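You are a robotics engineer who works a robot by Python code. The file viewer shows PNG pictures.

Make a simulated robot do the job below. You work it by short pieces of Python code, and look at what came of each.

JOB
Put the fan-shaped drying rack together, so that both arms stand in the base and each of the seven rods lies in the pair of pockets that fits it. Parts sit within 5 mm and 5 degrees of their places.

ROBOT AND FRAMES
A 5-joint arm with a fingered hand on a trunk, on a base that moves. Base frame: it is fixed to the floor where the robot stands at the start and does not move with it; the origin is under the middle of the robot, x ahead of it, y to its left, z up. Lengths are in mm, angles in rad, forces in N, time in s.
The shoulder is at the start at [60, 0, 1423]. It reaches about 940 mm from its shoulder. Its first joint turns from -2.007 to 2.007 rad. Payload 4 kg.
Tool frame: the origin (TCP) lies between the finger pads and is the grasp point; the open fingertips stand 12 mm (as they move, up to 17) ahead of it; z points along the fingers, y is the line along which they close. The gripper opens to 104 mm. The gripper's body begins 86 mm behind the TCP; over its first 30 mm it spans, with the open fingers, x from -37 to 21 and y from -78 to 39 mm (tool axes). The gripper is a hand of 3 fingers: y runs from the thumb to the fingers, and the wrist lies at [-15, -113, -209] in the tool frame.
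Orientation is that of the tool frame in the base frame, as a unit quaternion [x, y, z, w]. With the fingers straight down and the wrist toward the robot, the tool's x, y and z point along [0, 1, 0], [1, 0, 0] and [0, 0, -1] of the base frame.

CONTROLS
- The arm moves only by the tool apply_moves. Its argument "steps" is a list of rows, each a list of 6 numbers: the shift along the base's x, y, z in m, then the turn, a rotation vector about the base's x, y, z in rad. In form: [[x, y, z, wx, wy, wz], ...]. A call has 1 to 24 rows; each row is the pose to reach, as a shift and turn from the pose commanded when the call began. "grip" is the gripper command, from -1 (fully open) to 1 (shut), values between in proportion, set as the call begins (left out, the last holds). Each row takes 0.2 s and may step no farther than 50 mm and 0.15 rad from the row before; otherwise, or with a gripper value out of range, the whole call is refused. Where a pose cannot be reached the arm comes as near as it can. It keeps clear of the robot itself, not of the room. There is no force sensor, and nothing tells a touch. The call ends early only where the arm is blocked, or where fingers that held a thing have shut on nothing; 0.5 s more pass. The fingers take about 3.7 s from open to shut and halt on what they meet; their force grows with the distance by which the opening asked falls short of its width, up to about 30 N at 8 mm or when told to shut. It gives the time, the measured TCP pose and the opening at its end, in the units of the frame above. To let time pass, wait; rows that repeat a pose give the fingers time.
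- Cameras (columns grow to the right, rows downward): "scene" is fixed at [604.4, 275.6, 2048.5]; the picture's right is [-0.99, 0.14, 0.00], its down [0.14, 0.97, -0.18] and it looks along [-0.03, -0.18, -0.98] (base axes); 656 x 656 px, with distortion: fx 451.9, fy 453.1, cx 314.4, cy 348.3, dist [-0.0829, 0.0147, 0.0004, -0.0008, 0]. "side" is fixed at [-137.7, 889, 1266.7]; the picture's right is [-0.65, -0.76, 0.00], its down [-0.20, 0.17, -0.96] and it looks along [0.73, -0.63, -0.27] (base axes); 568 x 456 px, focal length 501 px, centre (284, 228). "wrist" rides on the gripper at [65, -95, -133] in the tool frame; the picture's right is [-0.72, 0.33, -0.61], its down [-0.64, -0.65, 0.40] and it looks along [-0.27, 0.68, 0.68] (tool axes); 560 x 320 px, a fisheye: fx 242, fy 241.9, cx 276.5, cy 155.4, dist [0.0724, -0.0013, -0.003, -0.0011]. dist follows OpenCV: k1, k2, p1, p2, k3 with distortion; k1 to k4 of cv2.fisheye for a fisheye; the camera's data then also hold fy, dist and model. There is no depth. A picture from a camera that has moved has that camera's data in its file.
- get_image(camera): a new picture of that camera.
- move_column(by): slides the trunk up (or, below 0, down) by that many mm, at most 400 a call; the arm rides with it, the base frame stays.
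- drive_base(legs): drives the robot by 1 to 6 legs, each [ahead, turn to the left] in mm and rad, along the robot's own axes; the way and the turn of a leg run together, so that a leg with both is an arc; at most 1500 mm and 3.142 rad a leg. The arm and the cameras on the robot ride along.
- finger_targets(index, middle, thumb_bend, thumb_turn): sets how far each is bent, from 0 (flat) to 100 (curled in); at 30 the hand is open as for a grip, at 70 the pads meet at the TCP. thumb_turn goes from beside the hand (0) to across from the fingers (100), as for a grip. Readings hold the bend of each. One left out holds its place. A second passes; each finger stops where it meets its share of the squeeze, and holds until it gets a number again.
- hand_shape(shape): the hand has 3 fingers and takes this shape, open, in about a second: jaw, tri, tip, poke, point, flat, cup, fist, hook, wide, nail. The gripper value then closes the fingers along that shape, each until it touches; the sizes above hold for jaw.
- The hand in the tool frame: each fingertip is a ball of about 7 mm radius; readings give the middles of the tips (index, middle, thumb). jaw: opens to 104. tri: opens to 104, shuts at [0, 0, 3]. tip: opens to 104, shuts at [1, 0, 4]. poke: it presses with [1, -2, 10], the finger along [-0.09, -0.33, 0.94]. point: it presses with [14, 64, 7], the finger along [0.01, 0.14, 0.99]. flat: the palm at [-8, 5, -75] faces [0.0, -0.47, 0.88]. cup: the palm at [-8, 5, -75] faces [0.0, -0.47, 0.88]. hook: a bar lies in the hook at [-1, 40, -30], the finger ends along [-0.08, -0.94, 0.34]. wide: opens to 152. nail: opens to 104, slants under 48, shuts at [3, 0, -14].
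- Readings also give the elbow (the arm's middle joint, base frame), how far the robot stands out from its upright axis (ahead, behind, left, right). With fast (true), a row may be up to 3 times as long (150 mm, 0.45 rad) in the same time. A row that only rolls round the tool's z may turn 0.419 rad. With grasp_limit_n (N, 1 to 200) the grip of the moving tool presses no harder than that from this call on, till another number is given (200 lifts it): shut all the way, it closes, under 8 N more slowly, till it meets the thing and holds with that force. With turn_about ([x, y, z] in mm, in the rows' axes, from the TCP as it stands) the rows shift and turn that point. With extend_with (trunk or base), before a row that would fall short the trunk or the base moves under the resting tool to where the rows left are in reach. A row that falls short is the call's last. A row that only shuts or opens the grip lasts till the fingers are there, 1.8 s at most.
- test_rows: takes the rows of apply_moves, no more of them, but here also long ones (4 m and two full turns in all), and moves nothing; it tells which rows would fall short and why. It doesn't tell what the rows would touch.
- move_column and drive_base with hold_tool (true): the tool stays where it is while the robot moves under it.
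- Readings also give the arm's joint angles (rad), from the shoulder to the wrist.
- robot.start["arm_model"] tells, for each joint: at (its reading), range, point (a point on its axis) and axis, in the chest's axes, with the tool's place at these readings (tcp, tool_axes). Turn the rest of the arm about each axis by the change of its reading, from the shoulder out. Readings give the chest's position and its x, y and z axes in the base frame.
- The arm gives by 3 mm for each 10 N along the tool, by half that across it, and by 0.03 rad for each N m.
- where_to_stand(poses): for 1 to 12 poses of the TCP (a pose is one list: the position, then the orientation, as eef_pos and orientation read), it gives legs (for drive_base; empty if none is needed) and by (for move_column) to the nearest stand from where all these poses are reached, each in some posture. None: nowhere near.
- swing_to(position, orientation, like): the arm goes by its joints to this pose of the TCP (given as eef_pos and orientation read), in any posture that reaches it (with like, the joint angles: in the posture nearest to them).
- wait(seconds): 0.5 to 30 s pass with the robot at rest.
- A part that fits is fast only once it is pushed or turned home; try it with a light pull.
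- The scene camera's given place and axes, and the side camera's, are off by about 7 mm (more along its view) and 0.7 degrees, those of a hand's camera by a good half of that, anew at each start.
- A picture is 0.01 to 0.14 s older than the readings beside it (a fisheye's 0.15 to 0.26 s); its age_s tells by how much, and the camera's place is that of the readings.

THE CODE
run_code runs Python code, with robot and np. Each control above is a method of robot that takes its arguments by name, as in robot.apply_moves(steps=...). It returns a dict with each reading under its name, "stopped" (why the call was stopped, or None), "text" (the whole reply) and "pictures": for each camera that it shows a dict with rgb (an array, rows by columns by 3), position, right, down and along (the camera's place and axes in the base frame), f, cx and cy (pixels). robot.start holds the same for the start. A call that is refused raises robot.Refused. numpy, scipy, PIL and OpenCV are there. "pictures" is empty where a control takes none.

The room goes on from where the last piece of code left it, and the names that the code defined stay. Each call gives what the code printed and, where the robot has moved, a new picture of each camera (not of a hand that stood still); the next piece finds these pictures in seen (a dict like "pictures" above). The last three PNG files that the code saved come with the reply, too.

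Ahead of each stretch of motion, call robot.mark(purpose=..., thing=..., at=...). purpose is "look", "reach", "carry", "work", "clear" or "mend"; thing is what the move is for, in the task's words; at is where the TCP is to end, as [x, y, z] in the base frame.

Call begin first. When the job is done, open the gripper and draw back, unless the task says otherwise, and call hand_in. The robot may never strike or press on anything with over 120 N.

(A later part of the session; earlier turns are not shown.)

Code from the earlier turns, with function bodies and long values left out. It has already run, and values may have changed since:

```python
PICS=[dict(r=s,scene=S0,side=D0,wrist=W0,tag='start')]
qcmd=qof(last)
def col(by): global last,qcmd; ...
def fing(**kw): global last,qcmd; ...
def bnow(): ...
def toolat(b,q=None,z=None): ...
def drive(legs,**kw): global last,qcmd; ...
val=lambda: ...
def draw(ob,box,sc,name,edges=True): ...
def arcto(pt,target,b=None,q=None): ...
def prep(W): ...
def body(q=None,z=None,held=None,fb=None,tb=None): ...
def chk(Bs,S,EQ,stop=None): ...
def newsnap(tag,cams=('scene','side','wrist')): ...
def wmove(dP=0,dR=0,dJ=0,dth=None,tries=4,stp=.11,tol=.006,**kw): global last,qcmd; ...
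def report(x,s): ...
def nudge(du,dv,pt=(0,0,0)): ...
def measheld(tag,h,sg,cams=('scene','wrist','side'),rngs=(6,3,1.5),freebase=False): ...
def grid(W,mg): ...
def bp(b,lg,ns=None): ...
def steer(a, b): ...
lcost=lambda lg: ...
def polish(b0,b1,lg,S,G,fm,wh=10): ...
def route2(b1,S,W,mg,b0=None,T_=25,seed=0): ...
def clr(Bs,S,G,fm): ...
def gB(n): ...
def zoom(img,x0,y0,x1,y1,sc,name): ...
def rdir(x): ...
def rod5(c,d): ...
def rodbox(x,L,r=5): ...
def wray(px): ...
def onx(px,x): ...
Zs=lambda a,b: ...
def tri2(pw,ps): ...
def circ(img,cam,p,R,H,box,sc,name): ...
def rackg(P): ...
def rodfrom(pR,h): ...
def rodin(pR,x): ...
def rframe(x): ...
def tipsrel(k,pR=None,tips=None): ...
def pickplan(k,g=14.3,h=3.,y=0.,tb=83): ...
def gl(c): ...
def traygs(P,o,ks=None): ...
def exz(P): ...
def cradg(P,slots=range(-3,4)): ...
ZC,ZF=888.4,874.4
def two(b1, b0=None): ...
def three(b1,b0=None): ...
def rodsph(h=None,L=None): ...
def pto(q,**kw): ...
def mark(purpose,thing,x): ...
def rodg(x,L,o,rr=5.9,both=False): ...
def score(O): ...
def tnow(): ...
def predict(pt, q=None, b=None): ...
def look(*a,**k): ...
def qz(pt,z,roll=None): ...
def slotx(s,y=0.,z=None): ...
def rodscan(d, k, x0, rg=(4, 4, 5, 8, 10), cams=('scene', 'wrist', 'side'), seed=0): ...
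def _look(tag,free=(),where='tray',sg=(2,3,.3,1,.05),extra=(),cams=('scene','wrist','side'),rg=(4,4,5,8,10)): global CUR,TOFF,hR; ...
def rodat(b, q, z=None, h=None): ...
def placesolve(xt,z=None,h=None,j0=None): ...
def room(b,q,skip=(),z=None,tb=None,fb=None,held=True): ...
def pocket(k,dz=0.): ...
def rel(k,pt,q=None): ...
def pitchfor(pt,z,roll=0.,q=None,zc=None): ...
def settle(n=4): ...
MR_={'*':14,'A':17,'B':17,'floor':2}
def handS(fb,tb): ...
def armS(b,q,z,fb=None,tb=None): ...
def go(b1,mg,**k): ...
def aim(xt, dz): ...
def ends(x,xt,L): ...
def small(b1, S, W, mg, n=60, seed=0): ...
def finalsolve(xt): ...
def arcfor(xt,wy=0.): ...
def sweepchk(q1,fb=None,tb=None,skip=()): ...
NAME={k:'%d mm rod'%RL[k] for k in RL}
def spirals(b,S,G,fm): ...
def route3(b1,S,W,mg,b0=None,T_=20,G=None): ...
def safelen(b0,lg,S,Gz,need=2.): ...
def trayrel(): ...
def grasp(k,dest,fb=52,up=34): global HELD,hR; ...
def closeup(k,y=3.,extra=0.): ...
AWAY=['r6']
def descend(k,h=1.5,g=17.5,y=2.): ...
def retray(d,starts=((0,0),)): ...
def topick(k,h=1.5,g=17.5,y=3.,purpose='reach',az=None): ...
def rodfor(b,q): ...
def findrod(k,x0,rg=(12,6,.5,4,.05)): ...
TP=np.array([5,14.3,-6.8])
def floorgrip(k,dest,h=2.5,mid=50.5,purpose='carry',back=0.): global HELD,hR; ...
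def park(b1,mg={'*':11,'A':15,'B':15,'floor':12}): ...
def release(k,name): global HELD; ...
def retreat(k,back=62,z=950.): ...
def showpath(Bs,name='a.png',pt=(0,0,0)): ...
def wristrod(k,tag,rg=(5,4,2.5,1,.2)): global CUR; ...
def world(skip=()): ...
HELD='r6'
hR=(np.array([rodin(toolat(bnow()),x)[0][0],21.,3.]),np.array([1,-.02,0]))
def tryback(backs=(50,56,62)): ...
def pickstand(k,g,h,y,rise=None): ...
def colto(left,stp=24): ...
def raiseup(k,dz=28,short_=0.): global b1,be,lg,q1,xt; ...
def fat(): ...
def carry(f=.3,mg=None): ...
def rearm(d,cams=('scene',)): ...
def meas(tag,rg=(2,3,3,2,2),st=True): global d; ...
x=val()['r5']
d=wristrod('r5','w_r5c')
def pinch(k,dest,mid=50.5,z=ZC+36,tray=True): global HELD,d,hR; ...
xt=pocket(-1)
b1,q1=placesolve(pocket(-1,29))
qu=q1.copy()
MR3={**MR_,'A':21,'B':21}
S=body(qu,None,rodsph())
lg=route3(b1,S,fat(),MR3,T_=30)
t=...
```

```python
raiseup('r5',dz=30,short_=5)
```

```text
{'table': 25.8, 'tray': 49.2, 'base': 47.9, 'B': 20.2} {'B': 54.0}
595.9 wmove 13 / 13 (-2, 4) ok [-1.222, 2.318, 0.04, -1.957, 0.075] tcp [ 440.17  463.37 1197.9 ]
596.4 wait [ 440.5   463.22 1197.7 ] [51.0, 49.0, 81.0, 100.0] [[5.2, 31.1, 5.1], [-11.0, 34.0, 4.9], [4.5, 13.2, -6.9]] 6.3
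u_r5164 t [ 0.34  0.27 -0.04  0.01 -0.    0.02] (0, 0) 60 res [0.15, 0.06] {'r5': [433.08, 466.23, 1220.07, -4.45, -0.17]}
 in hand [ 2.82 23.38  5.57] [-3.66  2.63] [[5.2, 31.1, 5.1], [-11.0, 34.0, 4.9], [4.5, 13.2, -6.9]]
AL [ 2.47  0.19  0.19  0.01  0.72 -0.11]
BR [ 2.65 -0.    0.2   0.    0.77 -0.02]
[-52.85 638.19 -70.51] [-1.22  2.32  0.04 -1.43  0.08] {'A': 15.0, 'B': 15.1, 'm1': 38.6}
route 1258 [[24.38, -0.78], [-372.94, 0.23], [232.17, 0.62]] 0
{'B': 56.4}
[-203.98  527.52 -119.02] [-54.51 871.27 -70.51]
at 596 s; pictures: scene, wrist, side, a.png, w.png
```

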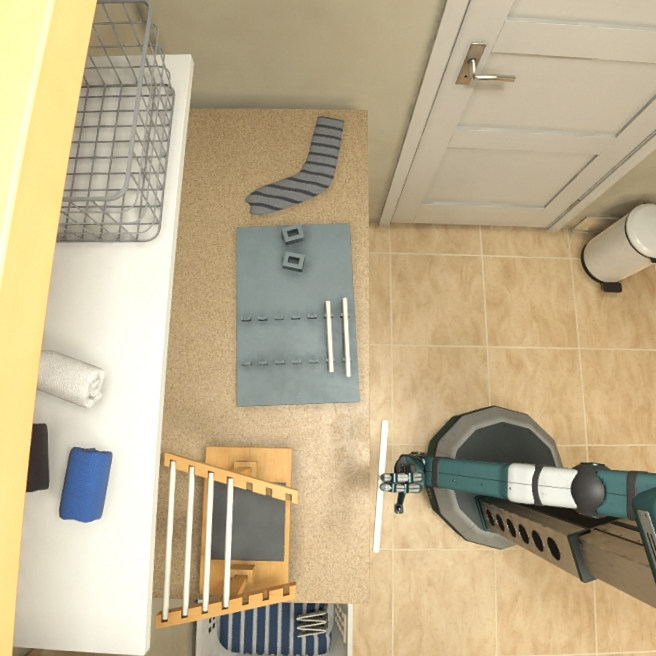

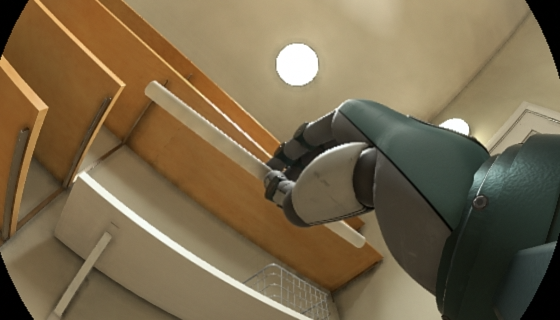

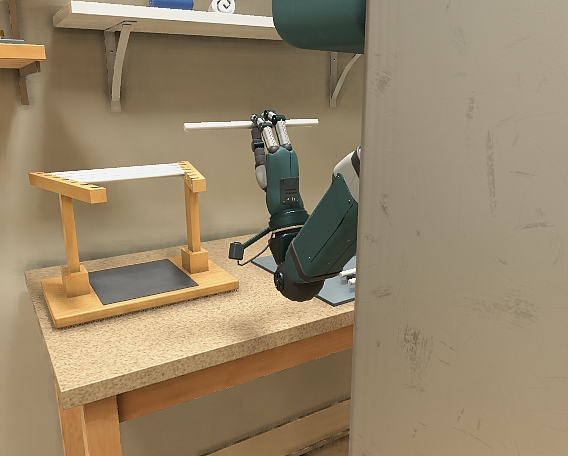

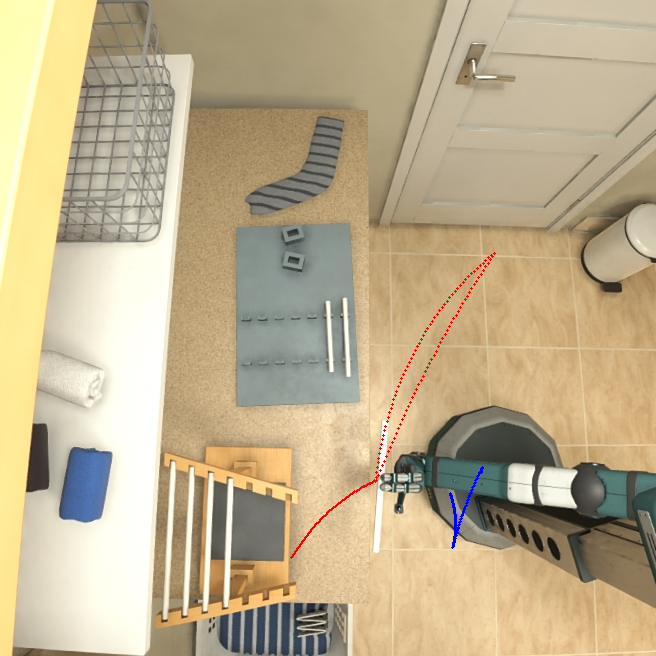

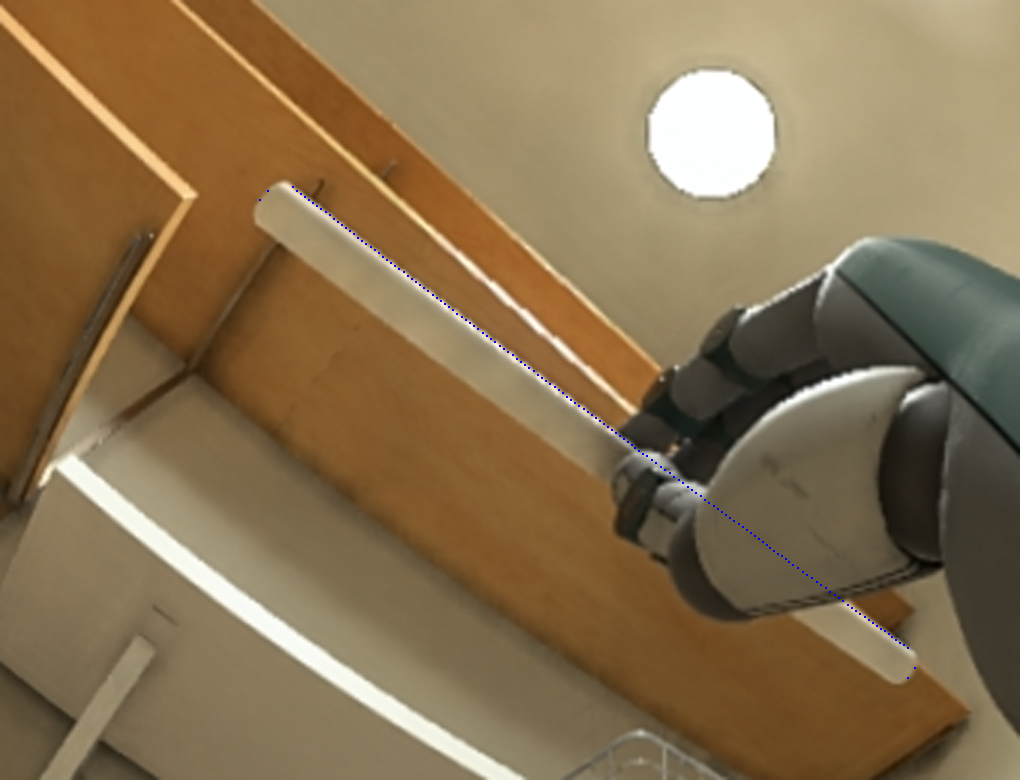

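```python
carry(.25)
settle();l,q,dn=finalsolve(xt);q,e=aim(xt,max(dn-3,20));c=sweepchk(q);print(c,e);assert min(c.values())>5
pto(q,stp=.1);settle();d=newsnap('x',('scene',));lg,q,dn=meas('p_r5',st=False)
```

```text
{}
600.1 drive [[24.383, -0.78], [-93.235, 0.057]] [] base [-160.3   608.54 -115.69] err [ 0.78 -1.75  0.08] tcp [ 261.19  120.54 1196.8 ] [-1.222, 2.313, 0.051, -1.96, 0.075]
 path {}
603.8 drive [[-285.192, 0.339], [242.123, 0.45]] [] base [-55.09 644.82 -70.34] err [-0.58  1.91  0.17] tcp [ 590.78  602.99 1197.4 ] [-1.222, 2.314, 0.045, -1.958, 0.075]
604.3 wait [ 590.52  603.36 1197.5 ] [51.0, 49.0, 81.0, 100.0] [[5.2, 31.1, 5.1], [-11.0, 34.0, 4.9], [4.5, 13.2, -6.9]] 6.3
arc [7.2497, -0.0029] dq [0.52, 0.007] down 32.3 {'A': 52.7, 'B': 38.5, 'm1': 38.9} {'table': 57.0, 'A': 55.6, 'B': 41.0, 'm1': 29.6}
{'A': 14.3, 'B': 14.4, 'm1': 38.3} [-0.38  8.92 29.33  0.16 -0.  ]
606.2 wmove 6 / 6 (-2, 4) ok [-1.222, 2.32, 0.031, -1.417, 0.079] tcp [ 676.07  602.04 1107.8 ]
606.7 wait [ 676.19  601.95 1107.7 ] [51.0, 49.0, 81.0, 100.0] [[5.2, 31.1, 5.1], [-11.0, 34.0, 4.9], [4.0, 13.9, -7.1]] 6.3
p_r5 t [ 0.92  0.37 -0.3   0.06 -0.62 -0.1 ] (326, 417) 61 res [0.15, 0.18] {'r5': [680.66, 604.8, 1129.1, -0.17, -0.44]}
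 in hand [ 3.43 21.98  4.25] [-4.05  2.4 ] [[5.2, 31.1, 5.1], [-11.0, 34.0, 4.9], [4.0, 13.9, -7.1]]
ERR [-2.84  9.91 28.11  0.12 -0.52] [[-2.6, 9.9, 29.2], [-3.1, 9.9, 27.1]]
arc [3.9224, -0.0087] dq [0.015, 0.011] down 25.0 {'A': 53.2, 'B': 39.0, 'm1': 36.9} {'A': 55.6, 'B': 40.5, 'm1': 27.1}
at 607 s; pictures: scene, wrist, side, w.png, s.png
```

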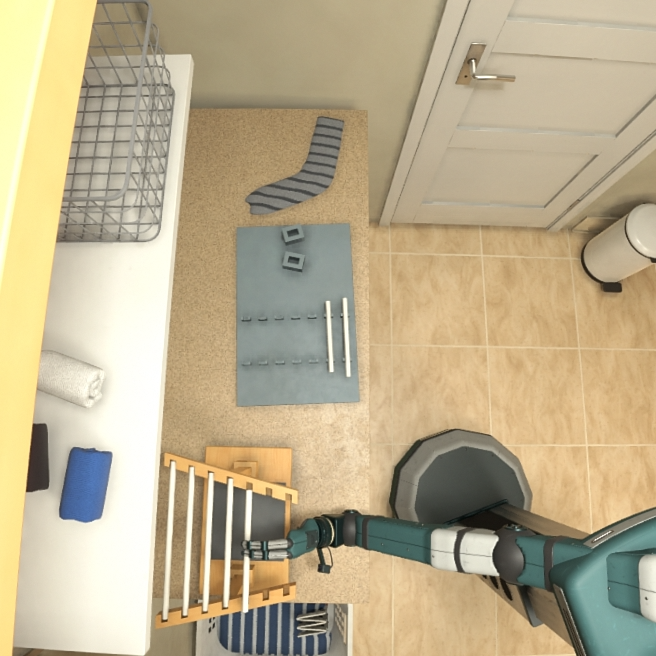

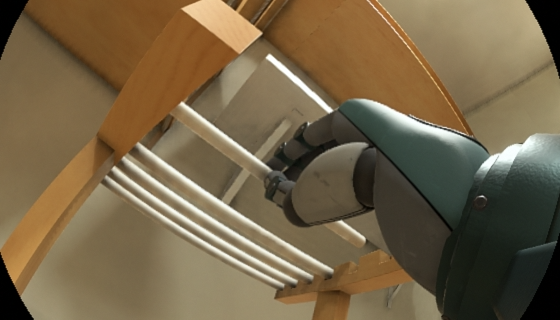

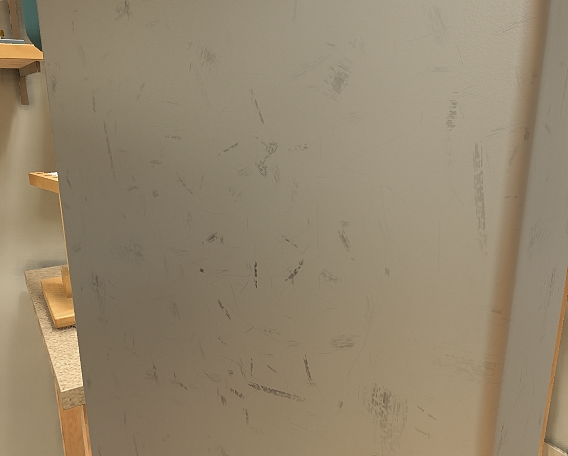

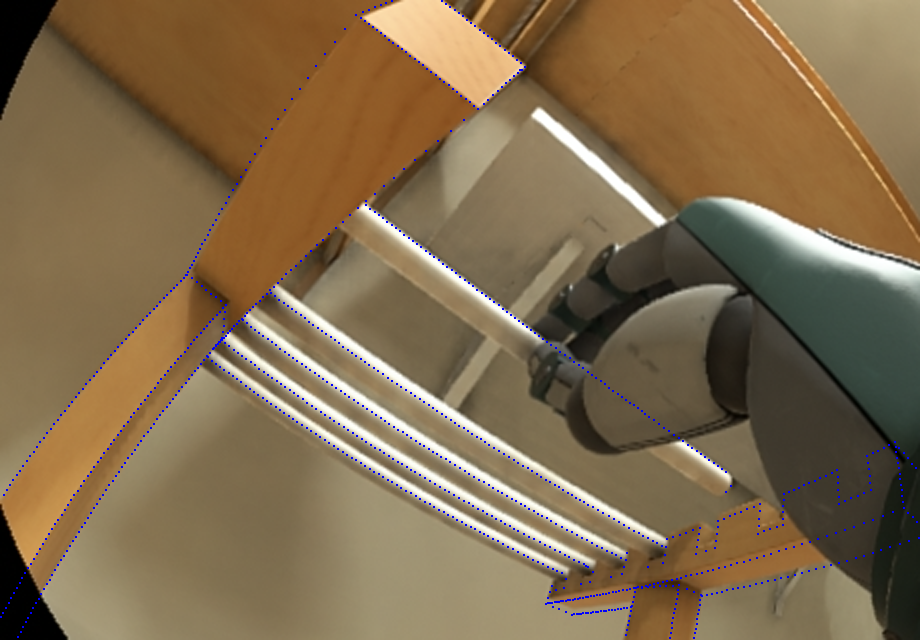

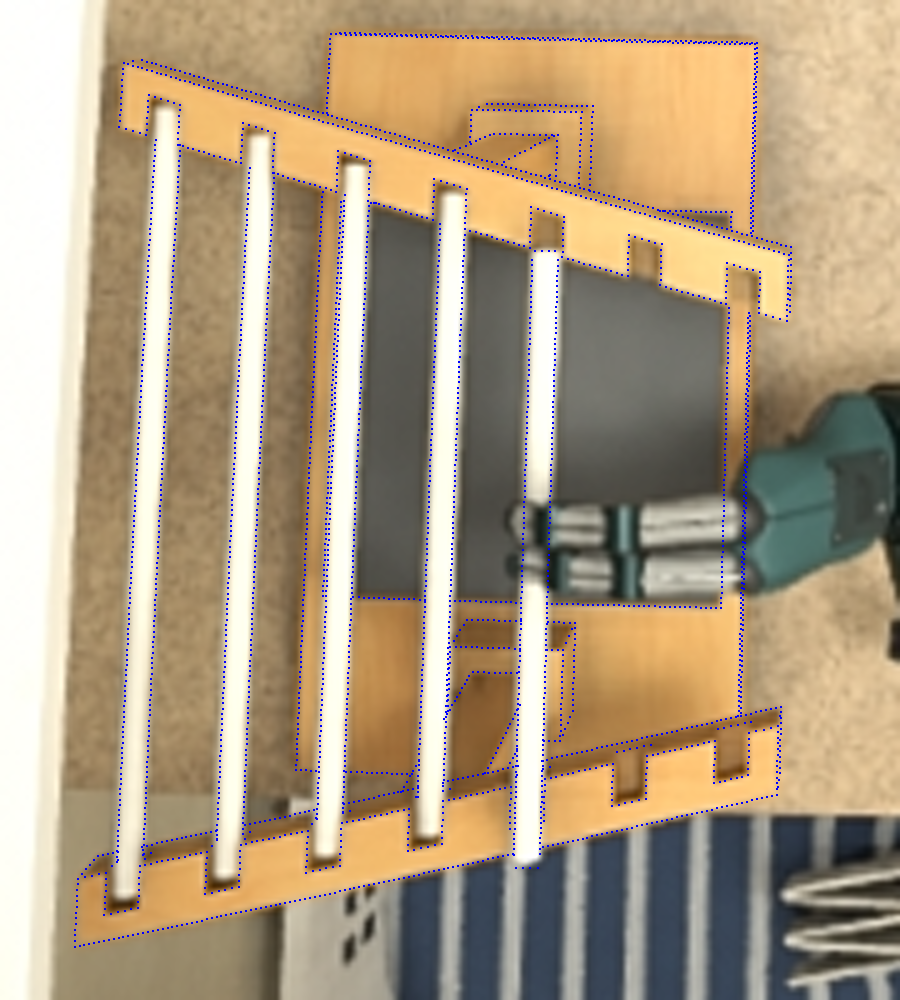

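```python
r=drive(arcfor(xt+[0,0,0,0,0]));assert not r['stopped'];col(-11);lg,q,dn=meas('p2_r5')
```

```text
arc [[8.7633, -0.0023]] [-0.    0.   28.11 -0.01 -0.52] {'A': 13.2, 'B': 15.2, 'm1': 36.8}
607.6 drive [[8.763, -0.002]] [] base [-52.52 639.06 -70.45] err [-0.23  2.05  0.03] tcp [ 677.65  593.68 1108.  ] [-1.222, 2.314, 0.042, -1.422, 0.079]
608.5 col -11 ok [] [-1.222, 2.314, 0.044, -1.422, 0.077] z 1097.1 -10.9 11.0
609.0 wait [ 677.98  594.75 1097.  ] [51.0, 49.0, 81.0, 100.0] [[5.2, 31.1, 5.1], [-11.0, 34.0, 4.9], [4.0, 13.9, -7.1]] 6.3
p2_r5 t [ 1.06  0.45 -0.63 -0.02 -0.63 -0.14] (381, 525) 61 res [0.16, 0.21] {'r5': [683.71, 595.14, 1117.56, -0.31, -0.36]}
 in hand [ 1.89 22.01  4.28] [-3.85  2.51] [[5.2, 31.1, 5.1], [-11.0, 34.0, 4.9], [4.0, 13.9, -7.1]]
ERR [ 0.21  0.26 16.58 -0.01 -0.44] [[0.2, 0.3, 17.5], [0.2, 0.3, 15.7]]
arc [-3.702, -0.0053] dq [0.01, 0.009] down 14.5 {'A': 52.5, 'B': 41.1, 'm1': 32.5} {'A': 54.3, 'B': 42.1, 'm1': 27.3}
at 609 s; pictures: scene, wrist, side, w.png, s.png
```

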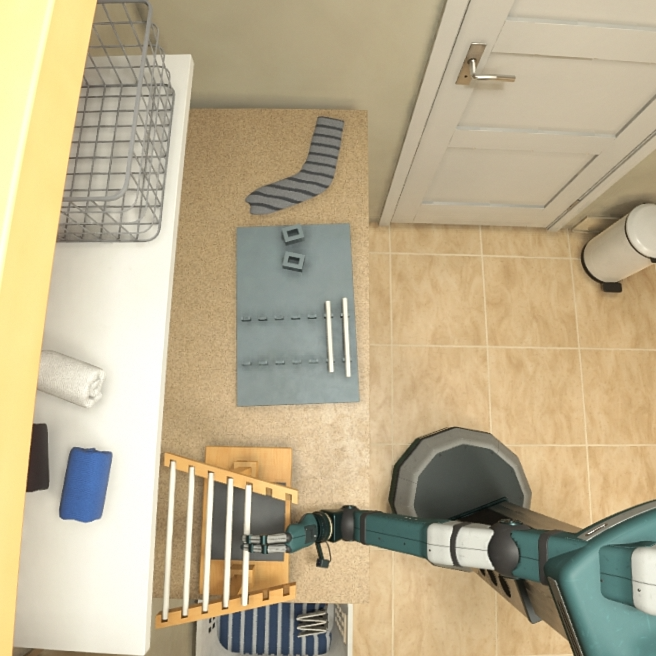

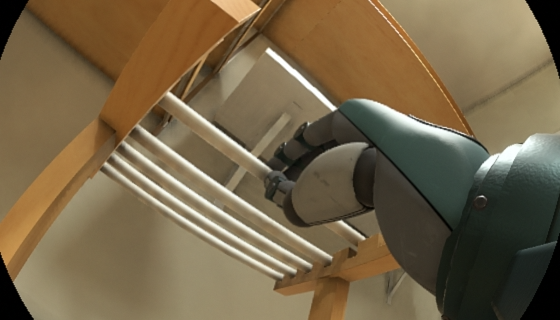

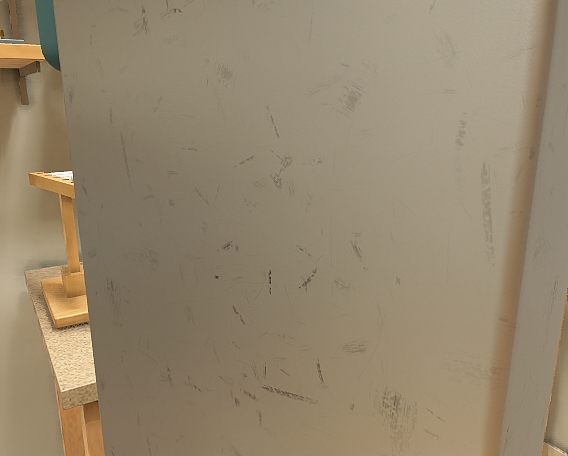

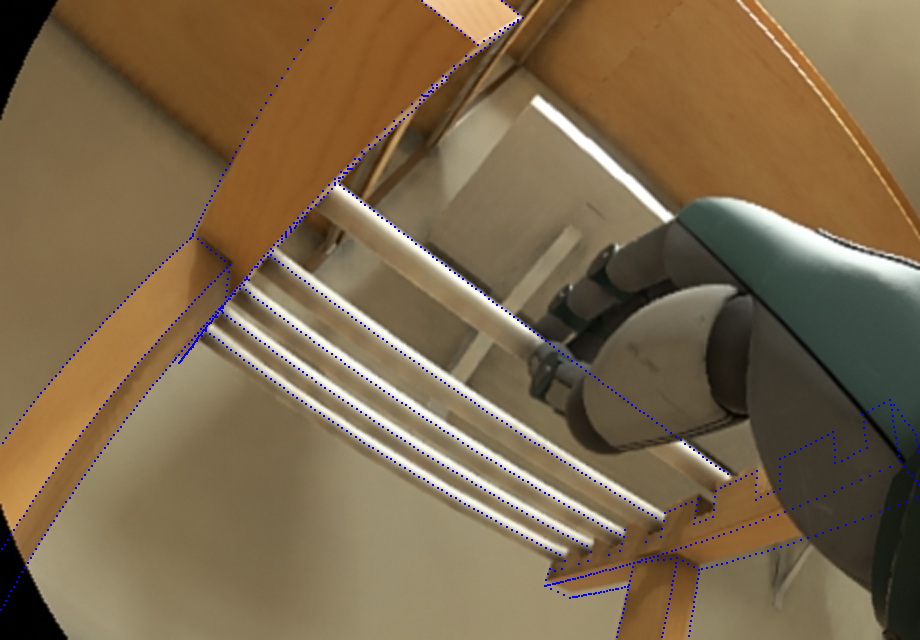

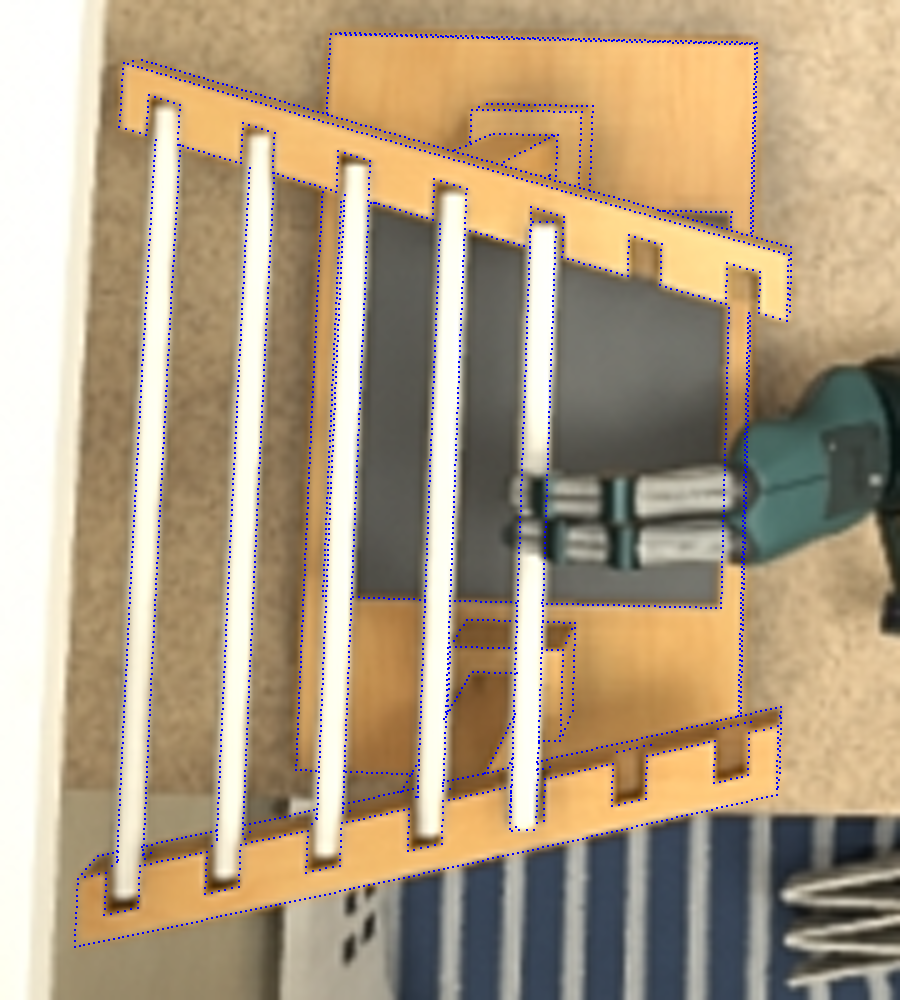

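```python
col(-15.5);lg,q,dn=meas('p3_r5',(2,3,4,2,4))
```

```text
609.9 col -15.5 ok [] [-1.223, 2.314, 0.042, -1.421, 0.077] z 1081.2 -15.8 27.0
610.4 wait [ 679.97  594.37 1081.7 ] [51.0, 51.0, 82.0, 100.0] [[5.8, 31.2, 4.0], [-10.8, 33.4, 3.4], [4.3, 13.0, -7.2]] 6.5
611.0 wait [ 679.46  594.39 1081.2 ] [51.0, 51.0, 82.0, 100.0] [[5.8, 31.2, 4.0], [-10.8, 33.4, 3.4], [4.3, 13.0, -7.2]] 6.5
611.5 wait [ 679.46  594.39 1081.2 ] [51.0, 51.0, 82.0, 100.0] [[5.8, 31.2, 4.0], [-10.8, 33.4, 3.4], [4.3, 13.0, -7.2]] 6.5
p3_r5 t [ 0.68 -0.1  -0.3   0.12 -0.37 -0.08] (340, 506) 55 res [0.23, 0.24] {'r5': [682.53, 595.15, 1102.22, -0.81, 0.22]}
 in hand [ 2.02 21.42  2.81] [-3.5  3.1] [[5.8, 31.2, 4.0], [-10.8, 33.4, 3.4], [4.3, 13.0, -7.2]]
ERR [-0.97  0.26  1.24 -0.52  0.14] [[-2.0, 0.3, 0.9], [0.1, 0.2, 1.5]]
arc [8.7901, 0.011] dq [-0.018, -0.003] down 5.0 {'A': 55.0, 'B': 41.8, 'm1': 25.8} {'table': 58.6, 'A': 55.6, 'B': 42.6, 'm1': 25.6}
at 611 s; pictures: scene, wrist, side, w.png, s.png
```

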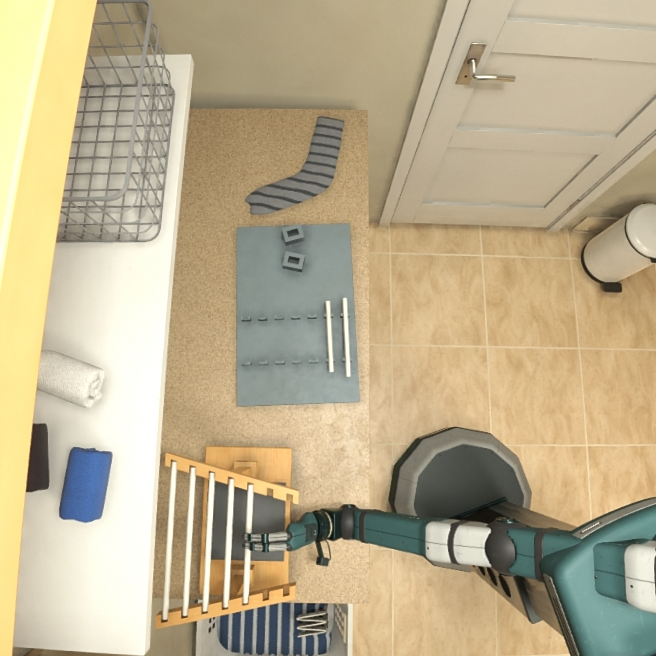

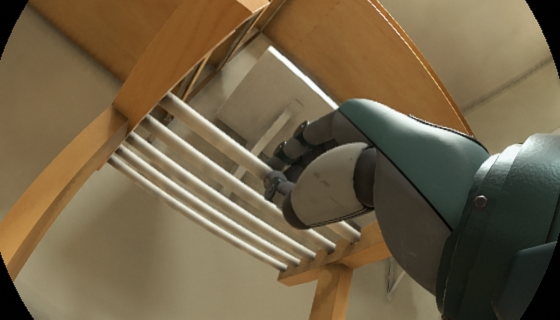

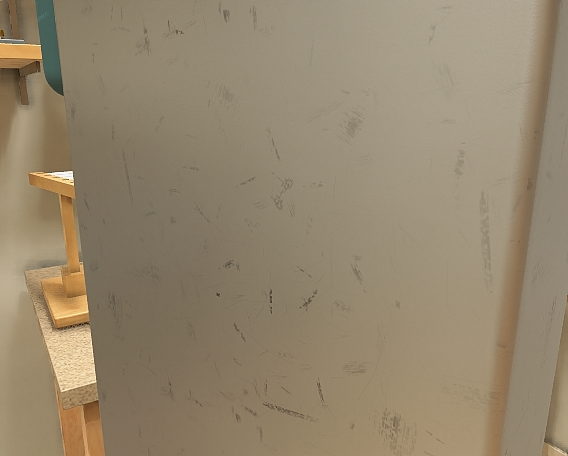

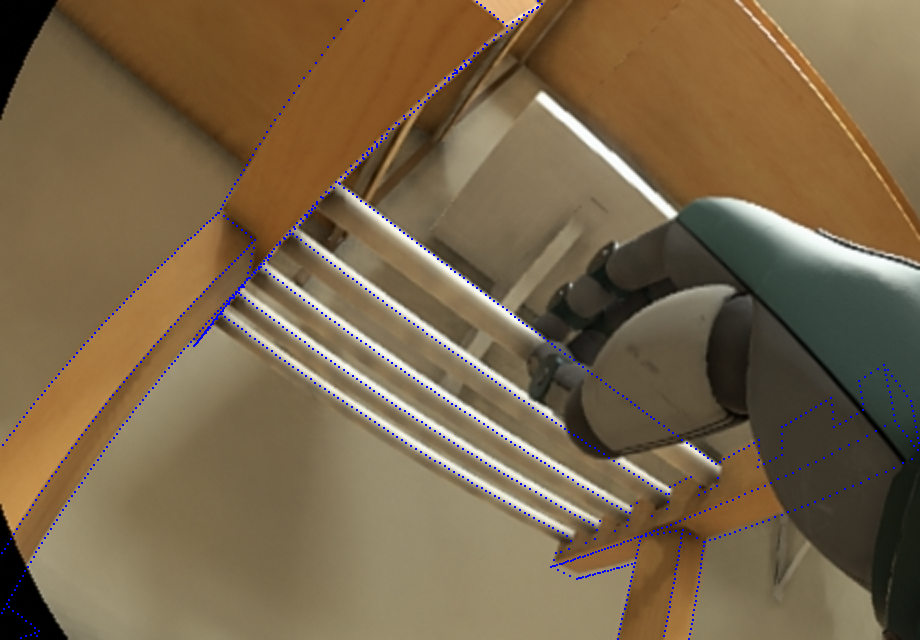

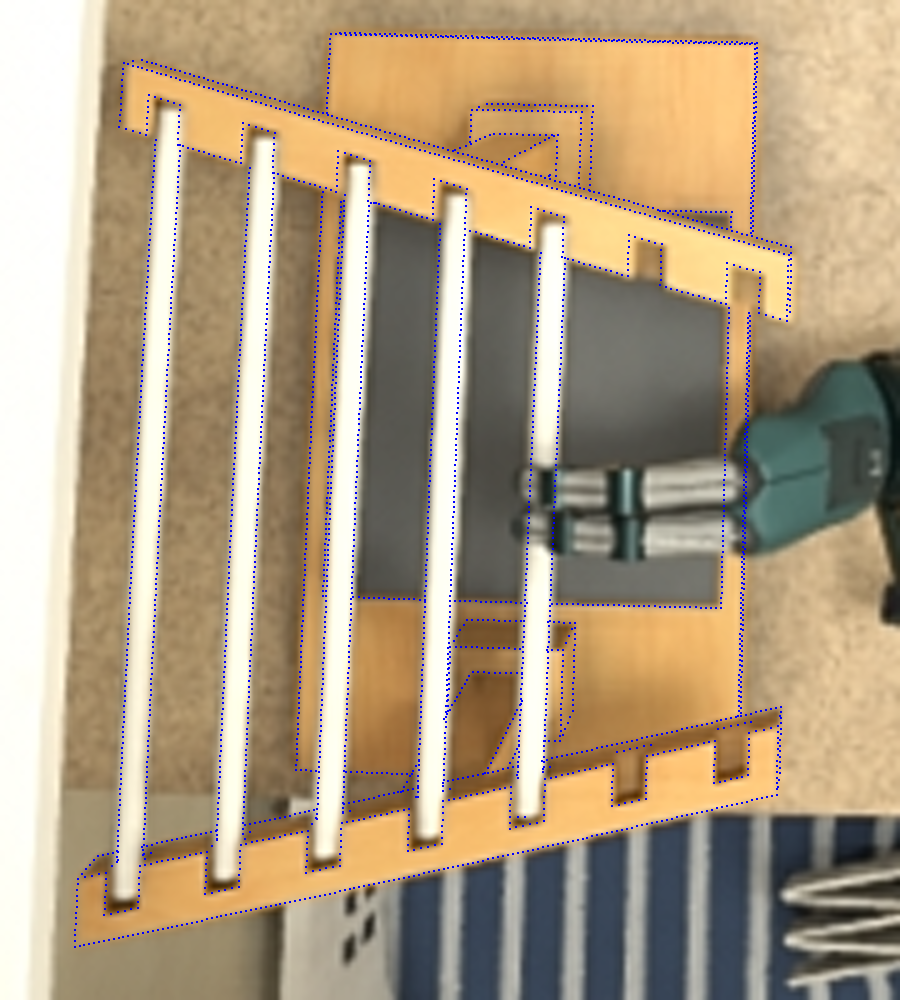

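```python
d=release('r5',NAME['r5']);rearm(d);tryback((56,62,68))
```

```text
612.6 fing {'index': 41, 'middle': 41, 'thumb_bend': 70} None [41.0, 41.0, 72.0, 100.0] [[6.3, 45.0, 4.3], [-11.7, 44.9, 4.3], [-1.4, -8.6, 2.9]] 38.6
613.1 wait [ 679.06  593.1  1079.7 ] [41.0, 41.0, 72.0, 100.0] [[5.7, 43.8, 3.7], [-11.7, 44.9, 4.3], [-1.4, -8.6, 2.9]] 38.1
613.6 wait [ 679.05  593.2  1079.7 ] [41.0, 41.0, 72.0, 100.0] [[5.7, 43.8, 3.7], [-11.7, 44.9, 4.3], [-1.4, -8.6, 2.9]] 38.1
Rr5 t [ 2.01 -0.5  -0.57 -0.09 -0.16 -0.06] (351, 466) 0 res [0.45, 0.19] {'r5': [680.91, 595.15, 1100.71, -0.07, -0.21]}
ends [[-2.2, 0.3, 0.3], [-3.0, 0.3, -0.9]] [[  3.94   1.33  22.63]
 [  5.23 -16.06  22.59]
 [  2.96  -2.39 -30.11]]
AL [-0.28  0.16  0.02  0.01 -0.08 -0.06]
BR [ 0.9   0.01  0.07  0.    0.26 -0.04]
56 [[-141.7739466386852, -0.1900513087436637]] {'A': 44.3, 'B': 42.3, 'r5': 10.9, 'm1': 30.8}
   {'A': 41.7, 'r5': 9.2, 'B': 47.9, 'm1': 44.2, 'base': 51.6}
62 [[-156.7530959322232, -0.2110319299507191]] {'A': 44.7, 'B': 42.3, 'r5': 10.9, 'm1': 30.8}
   {'A': 41.5, 'r5': 15.2, 'B': 48.1, 'm1': 50.2, 'base': 51.6}
68 [[-171.67735370779337, -0.23211897381330837]] {'A': 45.0, 'B': 42.2, 'r5': 10.9, 'm1': 30.8}
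   {'A': 41.8, 'r5': 19.5, 'B': 48.7, 'm1': 54.6, 'base': 51.6}
at 614 s; pictures: scene, wrist, side, w.png, s.png
```

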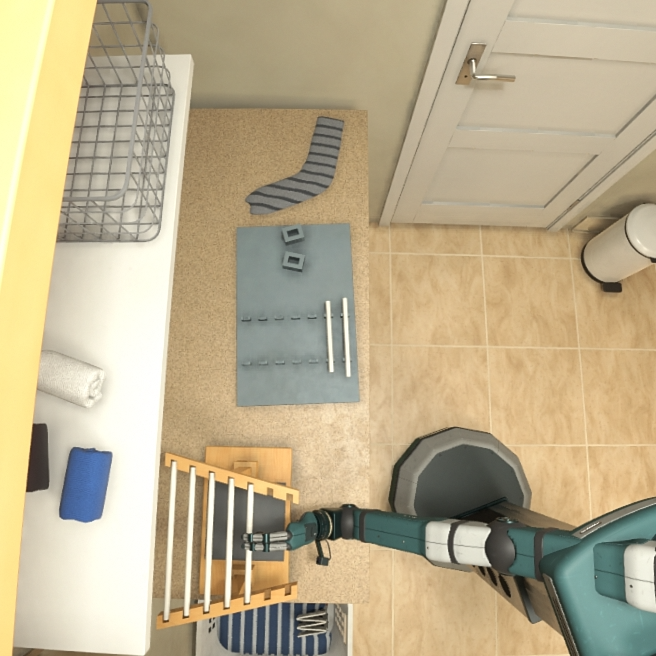

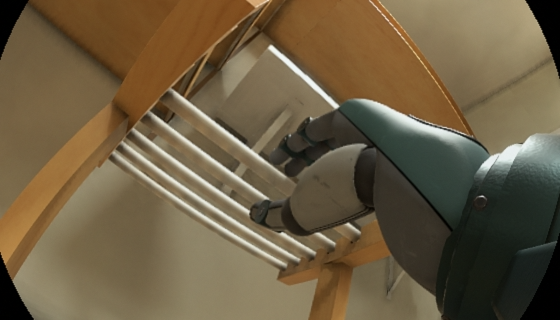

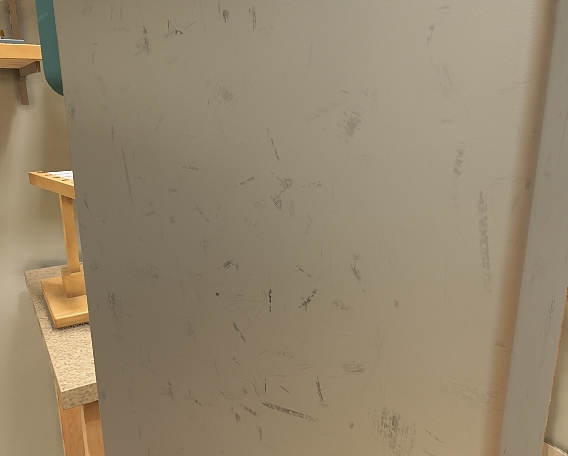

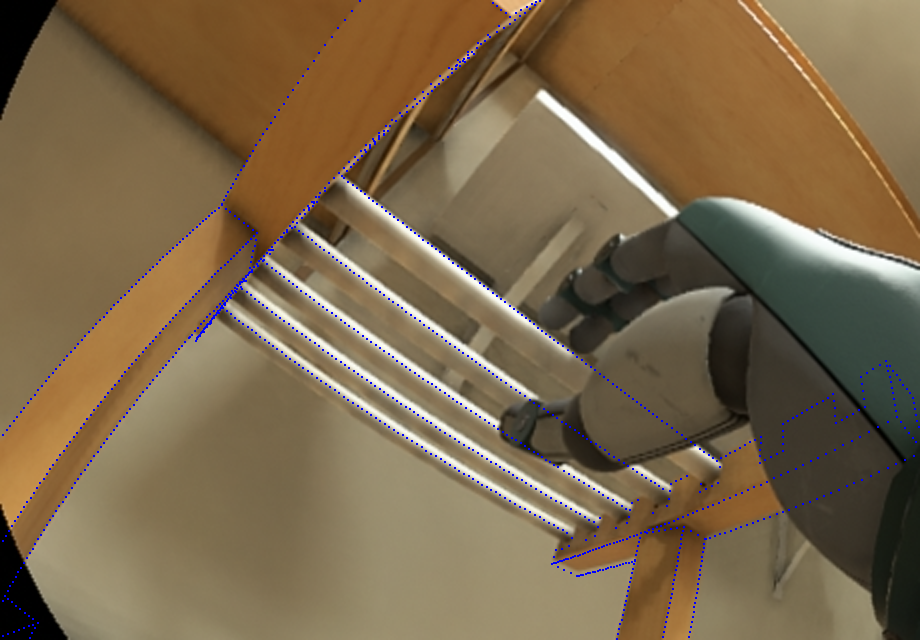

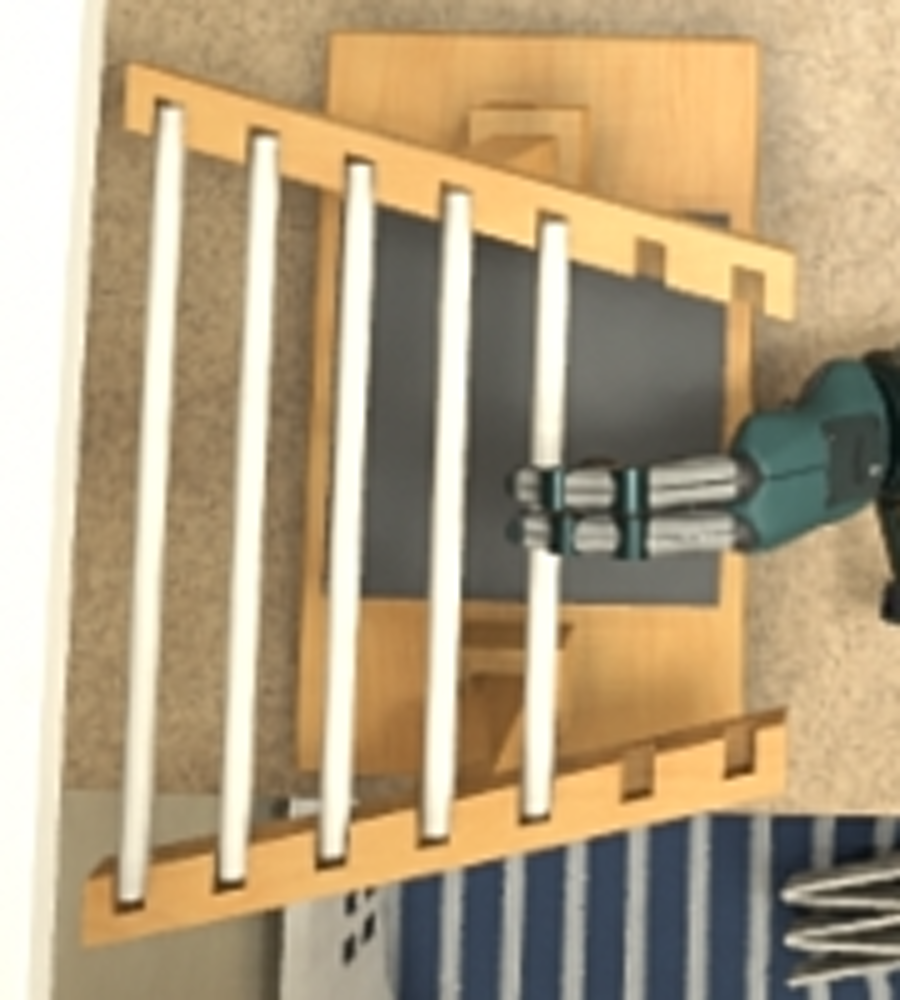

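```python
retreat('r5',back=62,z=935.);mark('reach',NAME['r0'],val()['r0']);fing(index=41,middle=41,thumb_bend=82)
retray(newsnap('x',('scene',)));print(val()['r0'])
bm,qm=pickstand('r0',16.5,2,2);print(bm,qm,room(bm,qm,tb=83))
S=body();lg=route3(bm,S,fat(),{**MR_,'A':24,'B':24},T_=40);print(chk(bp(bnow(),lg),S,prep(world())));showpath(bp(bnow(),lg))
```

```text
{'A': 44.7, 'B': 42.3, 'r5': 10.9, 'm1': 30.8}
615.1 drive [[-156.753, -0.211]] [] base [-89.42 787.43 -82.62] err [-0.43 -2.99 -0.1 ] tcp [ 617.63  592.01 1079.7 ] [-1.222, 2.323, 0.024, -1.412, 0.079]
616.0 col 13.5 ok [] [-1.222, 2.325, 0.021, -1.41, 0.079] z 1094.3 14.6 14.0
617.0 col 14.0 ok [] [-1.222, 2.323, 0.026, -1.414, 0.079] z 1106.2 11.9 0.0
{'A': 43.4, 'r5': 14.9, 'B': 46.1, 'm1': 50.3, 'base': 37.7}
619.2 wmove 7 / 7 (-10, 2) ok [-1.222, 2.316, 0.038, -0.682, -0.003] tcp [636.53 584.88 936.3 ]
620.3 fing {'index': 41, 'middle': 41, 'thumb_bend': 82} None [41.0, 41.0, 83.0, 100.0] [[5.7, 43.8, 3.7], [-11.7, 44.9, 4.3], [3.9, 13.6, -6.9]] 17.4
tray moved [-0.07 -0.02 -0.01] (261, 286) from start [22.18 -6.86  3.19]
[471.35 128.03 888.53   2.8    0.02]
[-283.77  140.21  -68.05] [-1.22  2.32  0.04 -0.42 -0.  ] {'table': 22.7, 'tray': 14.1, 'crad': 33.9, 'r0': 3.1, 'r3': 16.8}
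route 1237 [[224.46, -0.62], [398.53, 0.17], [67.97, 0.7]] 0
{'crad': 47.7, 'base': 46.2, 'B': 46.4, 'r0': 43.3, 'r3': 43.3}
[-290.81  140.21 -118.17] [-86.55 789.95 -68.05]
at 620 s; pictures: scene, wrist, side, a.png
```

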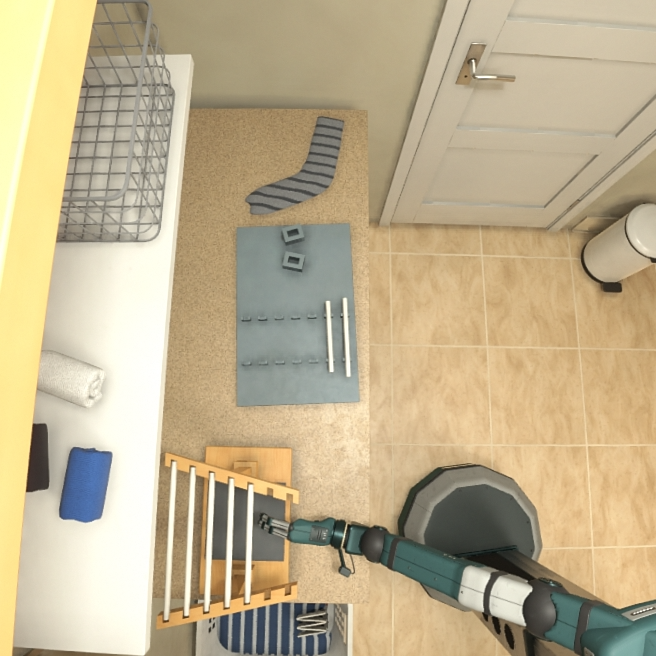

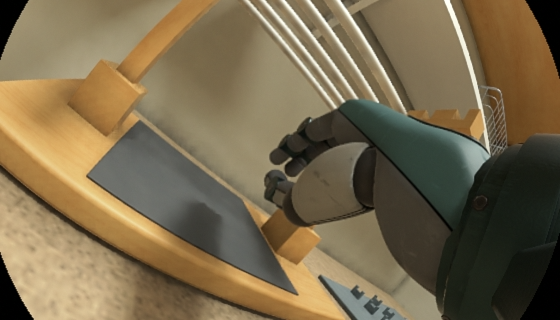

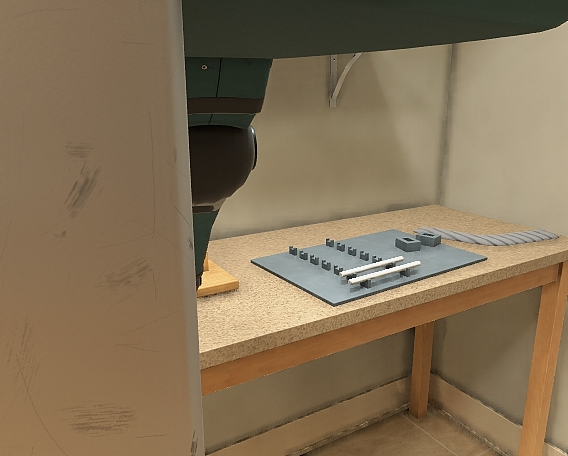

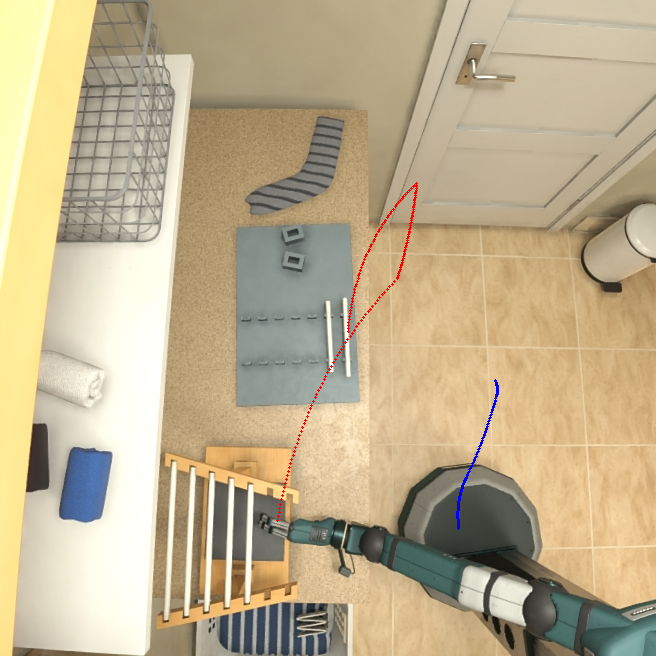

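```python
go(bm,MR_,lg=lg,T_=30,W=fat());settle()
d=look('a_r0',['r0','r3'],sg=(1.5,2,.2,.5,.05))
x=val()['r0'];F=rframe(x);q=qz(TP,x[2]+1.5,0.);e=F@(predict(TP,q)-x[:3]);print(e,sweepchk(q,tb=83))
draw(d['O'][1],(0,0,460,320),2,'w.png')
```

```text
path {}
626.9 drive [[217.972, -0.614], [397.622, 0.153], [75.761, 0.716]] [] base [-289.09  136.95  -68.84] err [-5.33 -3.25 -0.79] tcp [463.33 111.56 935.4 ] [-1.223, 2.318, 0.037, -0.681, -0.002]
627.4 wait [462.63 112.15 934.3 ] [41.0, 41.0, 83.0, 100.0] [[5.7, 43.8, 3.7], [-11.7, 44.9, 4.3], [3.9, 13.6, -6.9]] 17.4
627.9 wait [461.55 110.05 934.5 ] [41.0, 41.0, 83.0, 100.0] [[5.7, 43.8, 3.7], [-11.7, 44.9, 4.3], [3.9, 13.6, -6.9]] 17.4
628.4 wait [461.57 109.95 934.5 ] [41.0, 41.0, 83.0, 100.0] [[5.7, 43.8, 3.7], [-11.7, 44.9, 4.3], [3.9, 13.6, -6.9]] 17.4
a_r0 t [-0.68  1.15  0.39  0.09 -0.    0.03] (385, 476) 0 res [0.14, 0.15] {'r0': [471.47, 128.79, 888.69, 2.78, 0.04], 'r3': [515.88, 127.85, 888.71, 3.34, 0.02]}
[-25.74 -10.91   1.51] {'r0': -2.0, 'tray': 13.2, 'crad': 21.6, 'r3': 22.1, 'table': 21.8}
at 628 s; pictures: scene, wrist, side, w.png
```

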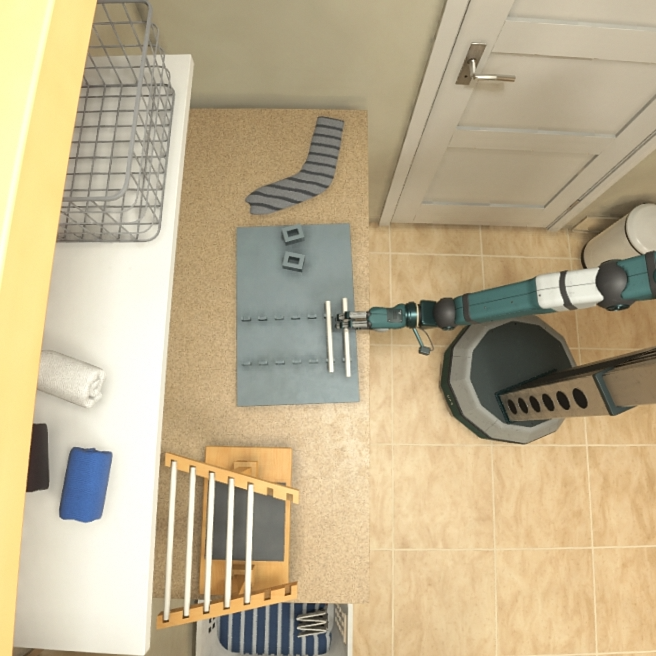

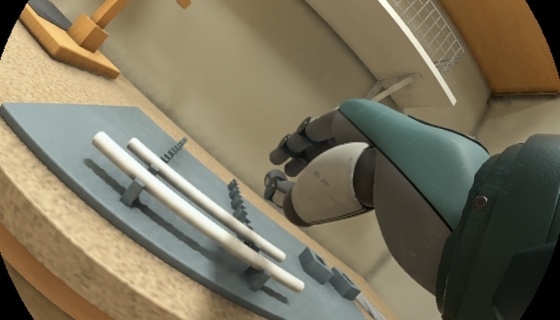

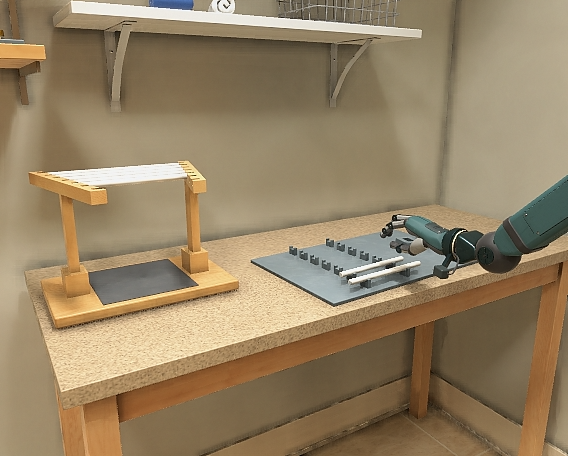

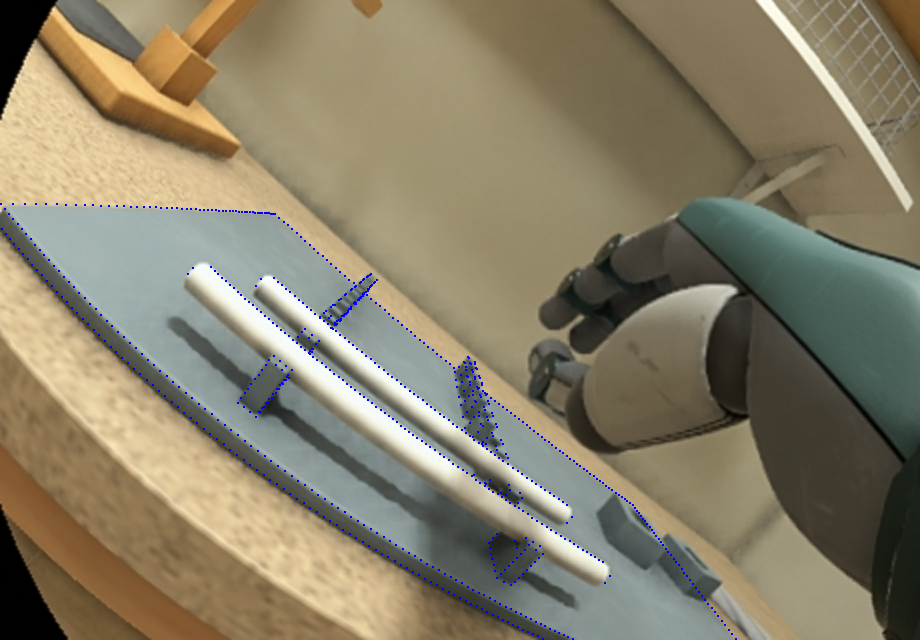

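```python
def approach(k,g=15.8,y=2.):
    global d
    x=val()[k];F=rframe(x);q=qz(TP,x[2]+1.5,0.);e=F@(predict(TP,q)-x[:3])
    if abs(e[0]+g)>1.2 or abs(e[1]-y)>6:
        v=F.T@[-g-e[0],y-e[1],0];p,R=toolat(bnow(),q);r=drive(arcto(TP,(p+R@TP)[:2]+v[:2],q=q));assert not r['stopped']
    q=qz(TP,x[2]+17,0.);c=sweepchk(q,tb=83);print(c);assert min(c.values())>1
    pto(q,stp=.08);settle();d=look('b_'+k+str(len(PICS)),[k],sg=(1.5,2,.2,.5,.05));x=val()[k];F=rframe(x)
    print(tipsrel(k,tnow()),[F@(predict(TP,qz(TP,x[2]+h))-x[:3]) for h in (9,6,1.5)]);draw(d['O'][1],(100,20,400,280),4,'w.png')
approach('r0')
```

```text
629.9 drive [[23.928, 0.048]] [] base [-280.93  115.09  -66.05] err [-1.08  0.26  0.03] tcp [473.06 125.73 935.8 ] [-1.223, 2.318, 0.037, -0.681, -0.002]
{'r0': 3.8, 'r3': 20.4, 'tray': 27.0, 'crad': 43.0, 'table': 35.6}
630.9 wmove 3 / 3 (-6, 4) ok [-1.223, 2.321, 0.033, -0.485, 0.002] tcp [455.43 125.05 891.3 ]
631.4 wait [455.57 124.87 891.4 ] [41.0, 41.0, 83.0, 100.0] [[5.7, 43.8, 3.7], [-11.7, 44.9, 4.3], [3.9, 13.6, -6.9]] 17.4
b_r0174 t [-0.7   0.39  0.49  0.05  0.08 -0.02] (249, 301) 0 res [0.16, 0.15] {'r0': [471.45, 128.75, 888.72, 2.76, 0.06]}
[[ 20.86   3.66  25.92]
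 [ 22.46 -13.71  26.05]
 [ -9.77   1.24  16.77]] [array([-12.56,   2.27,   9.  ]), array([-13.91,   2.24,   6.  ]), array([-16.03,   2.19,   1.5 ])]
at 631 s; pictures: scene, wrist, side, w.png
```

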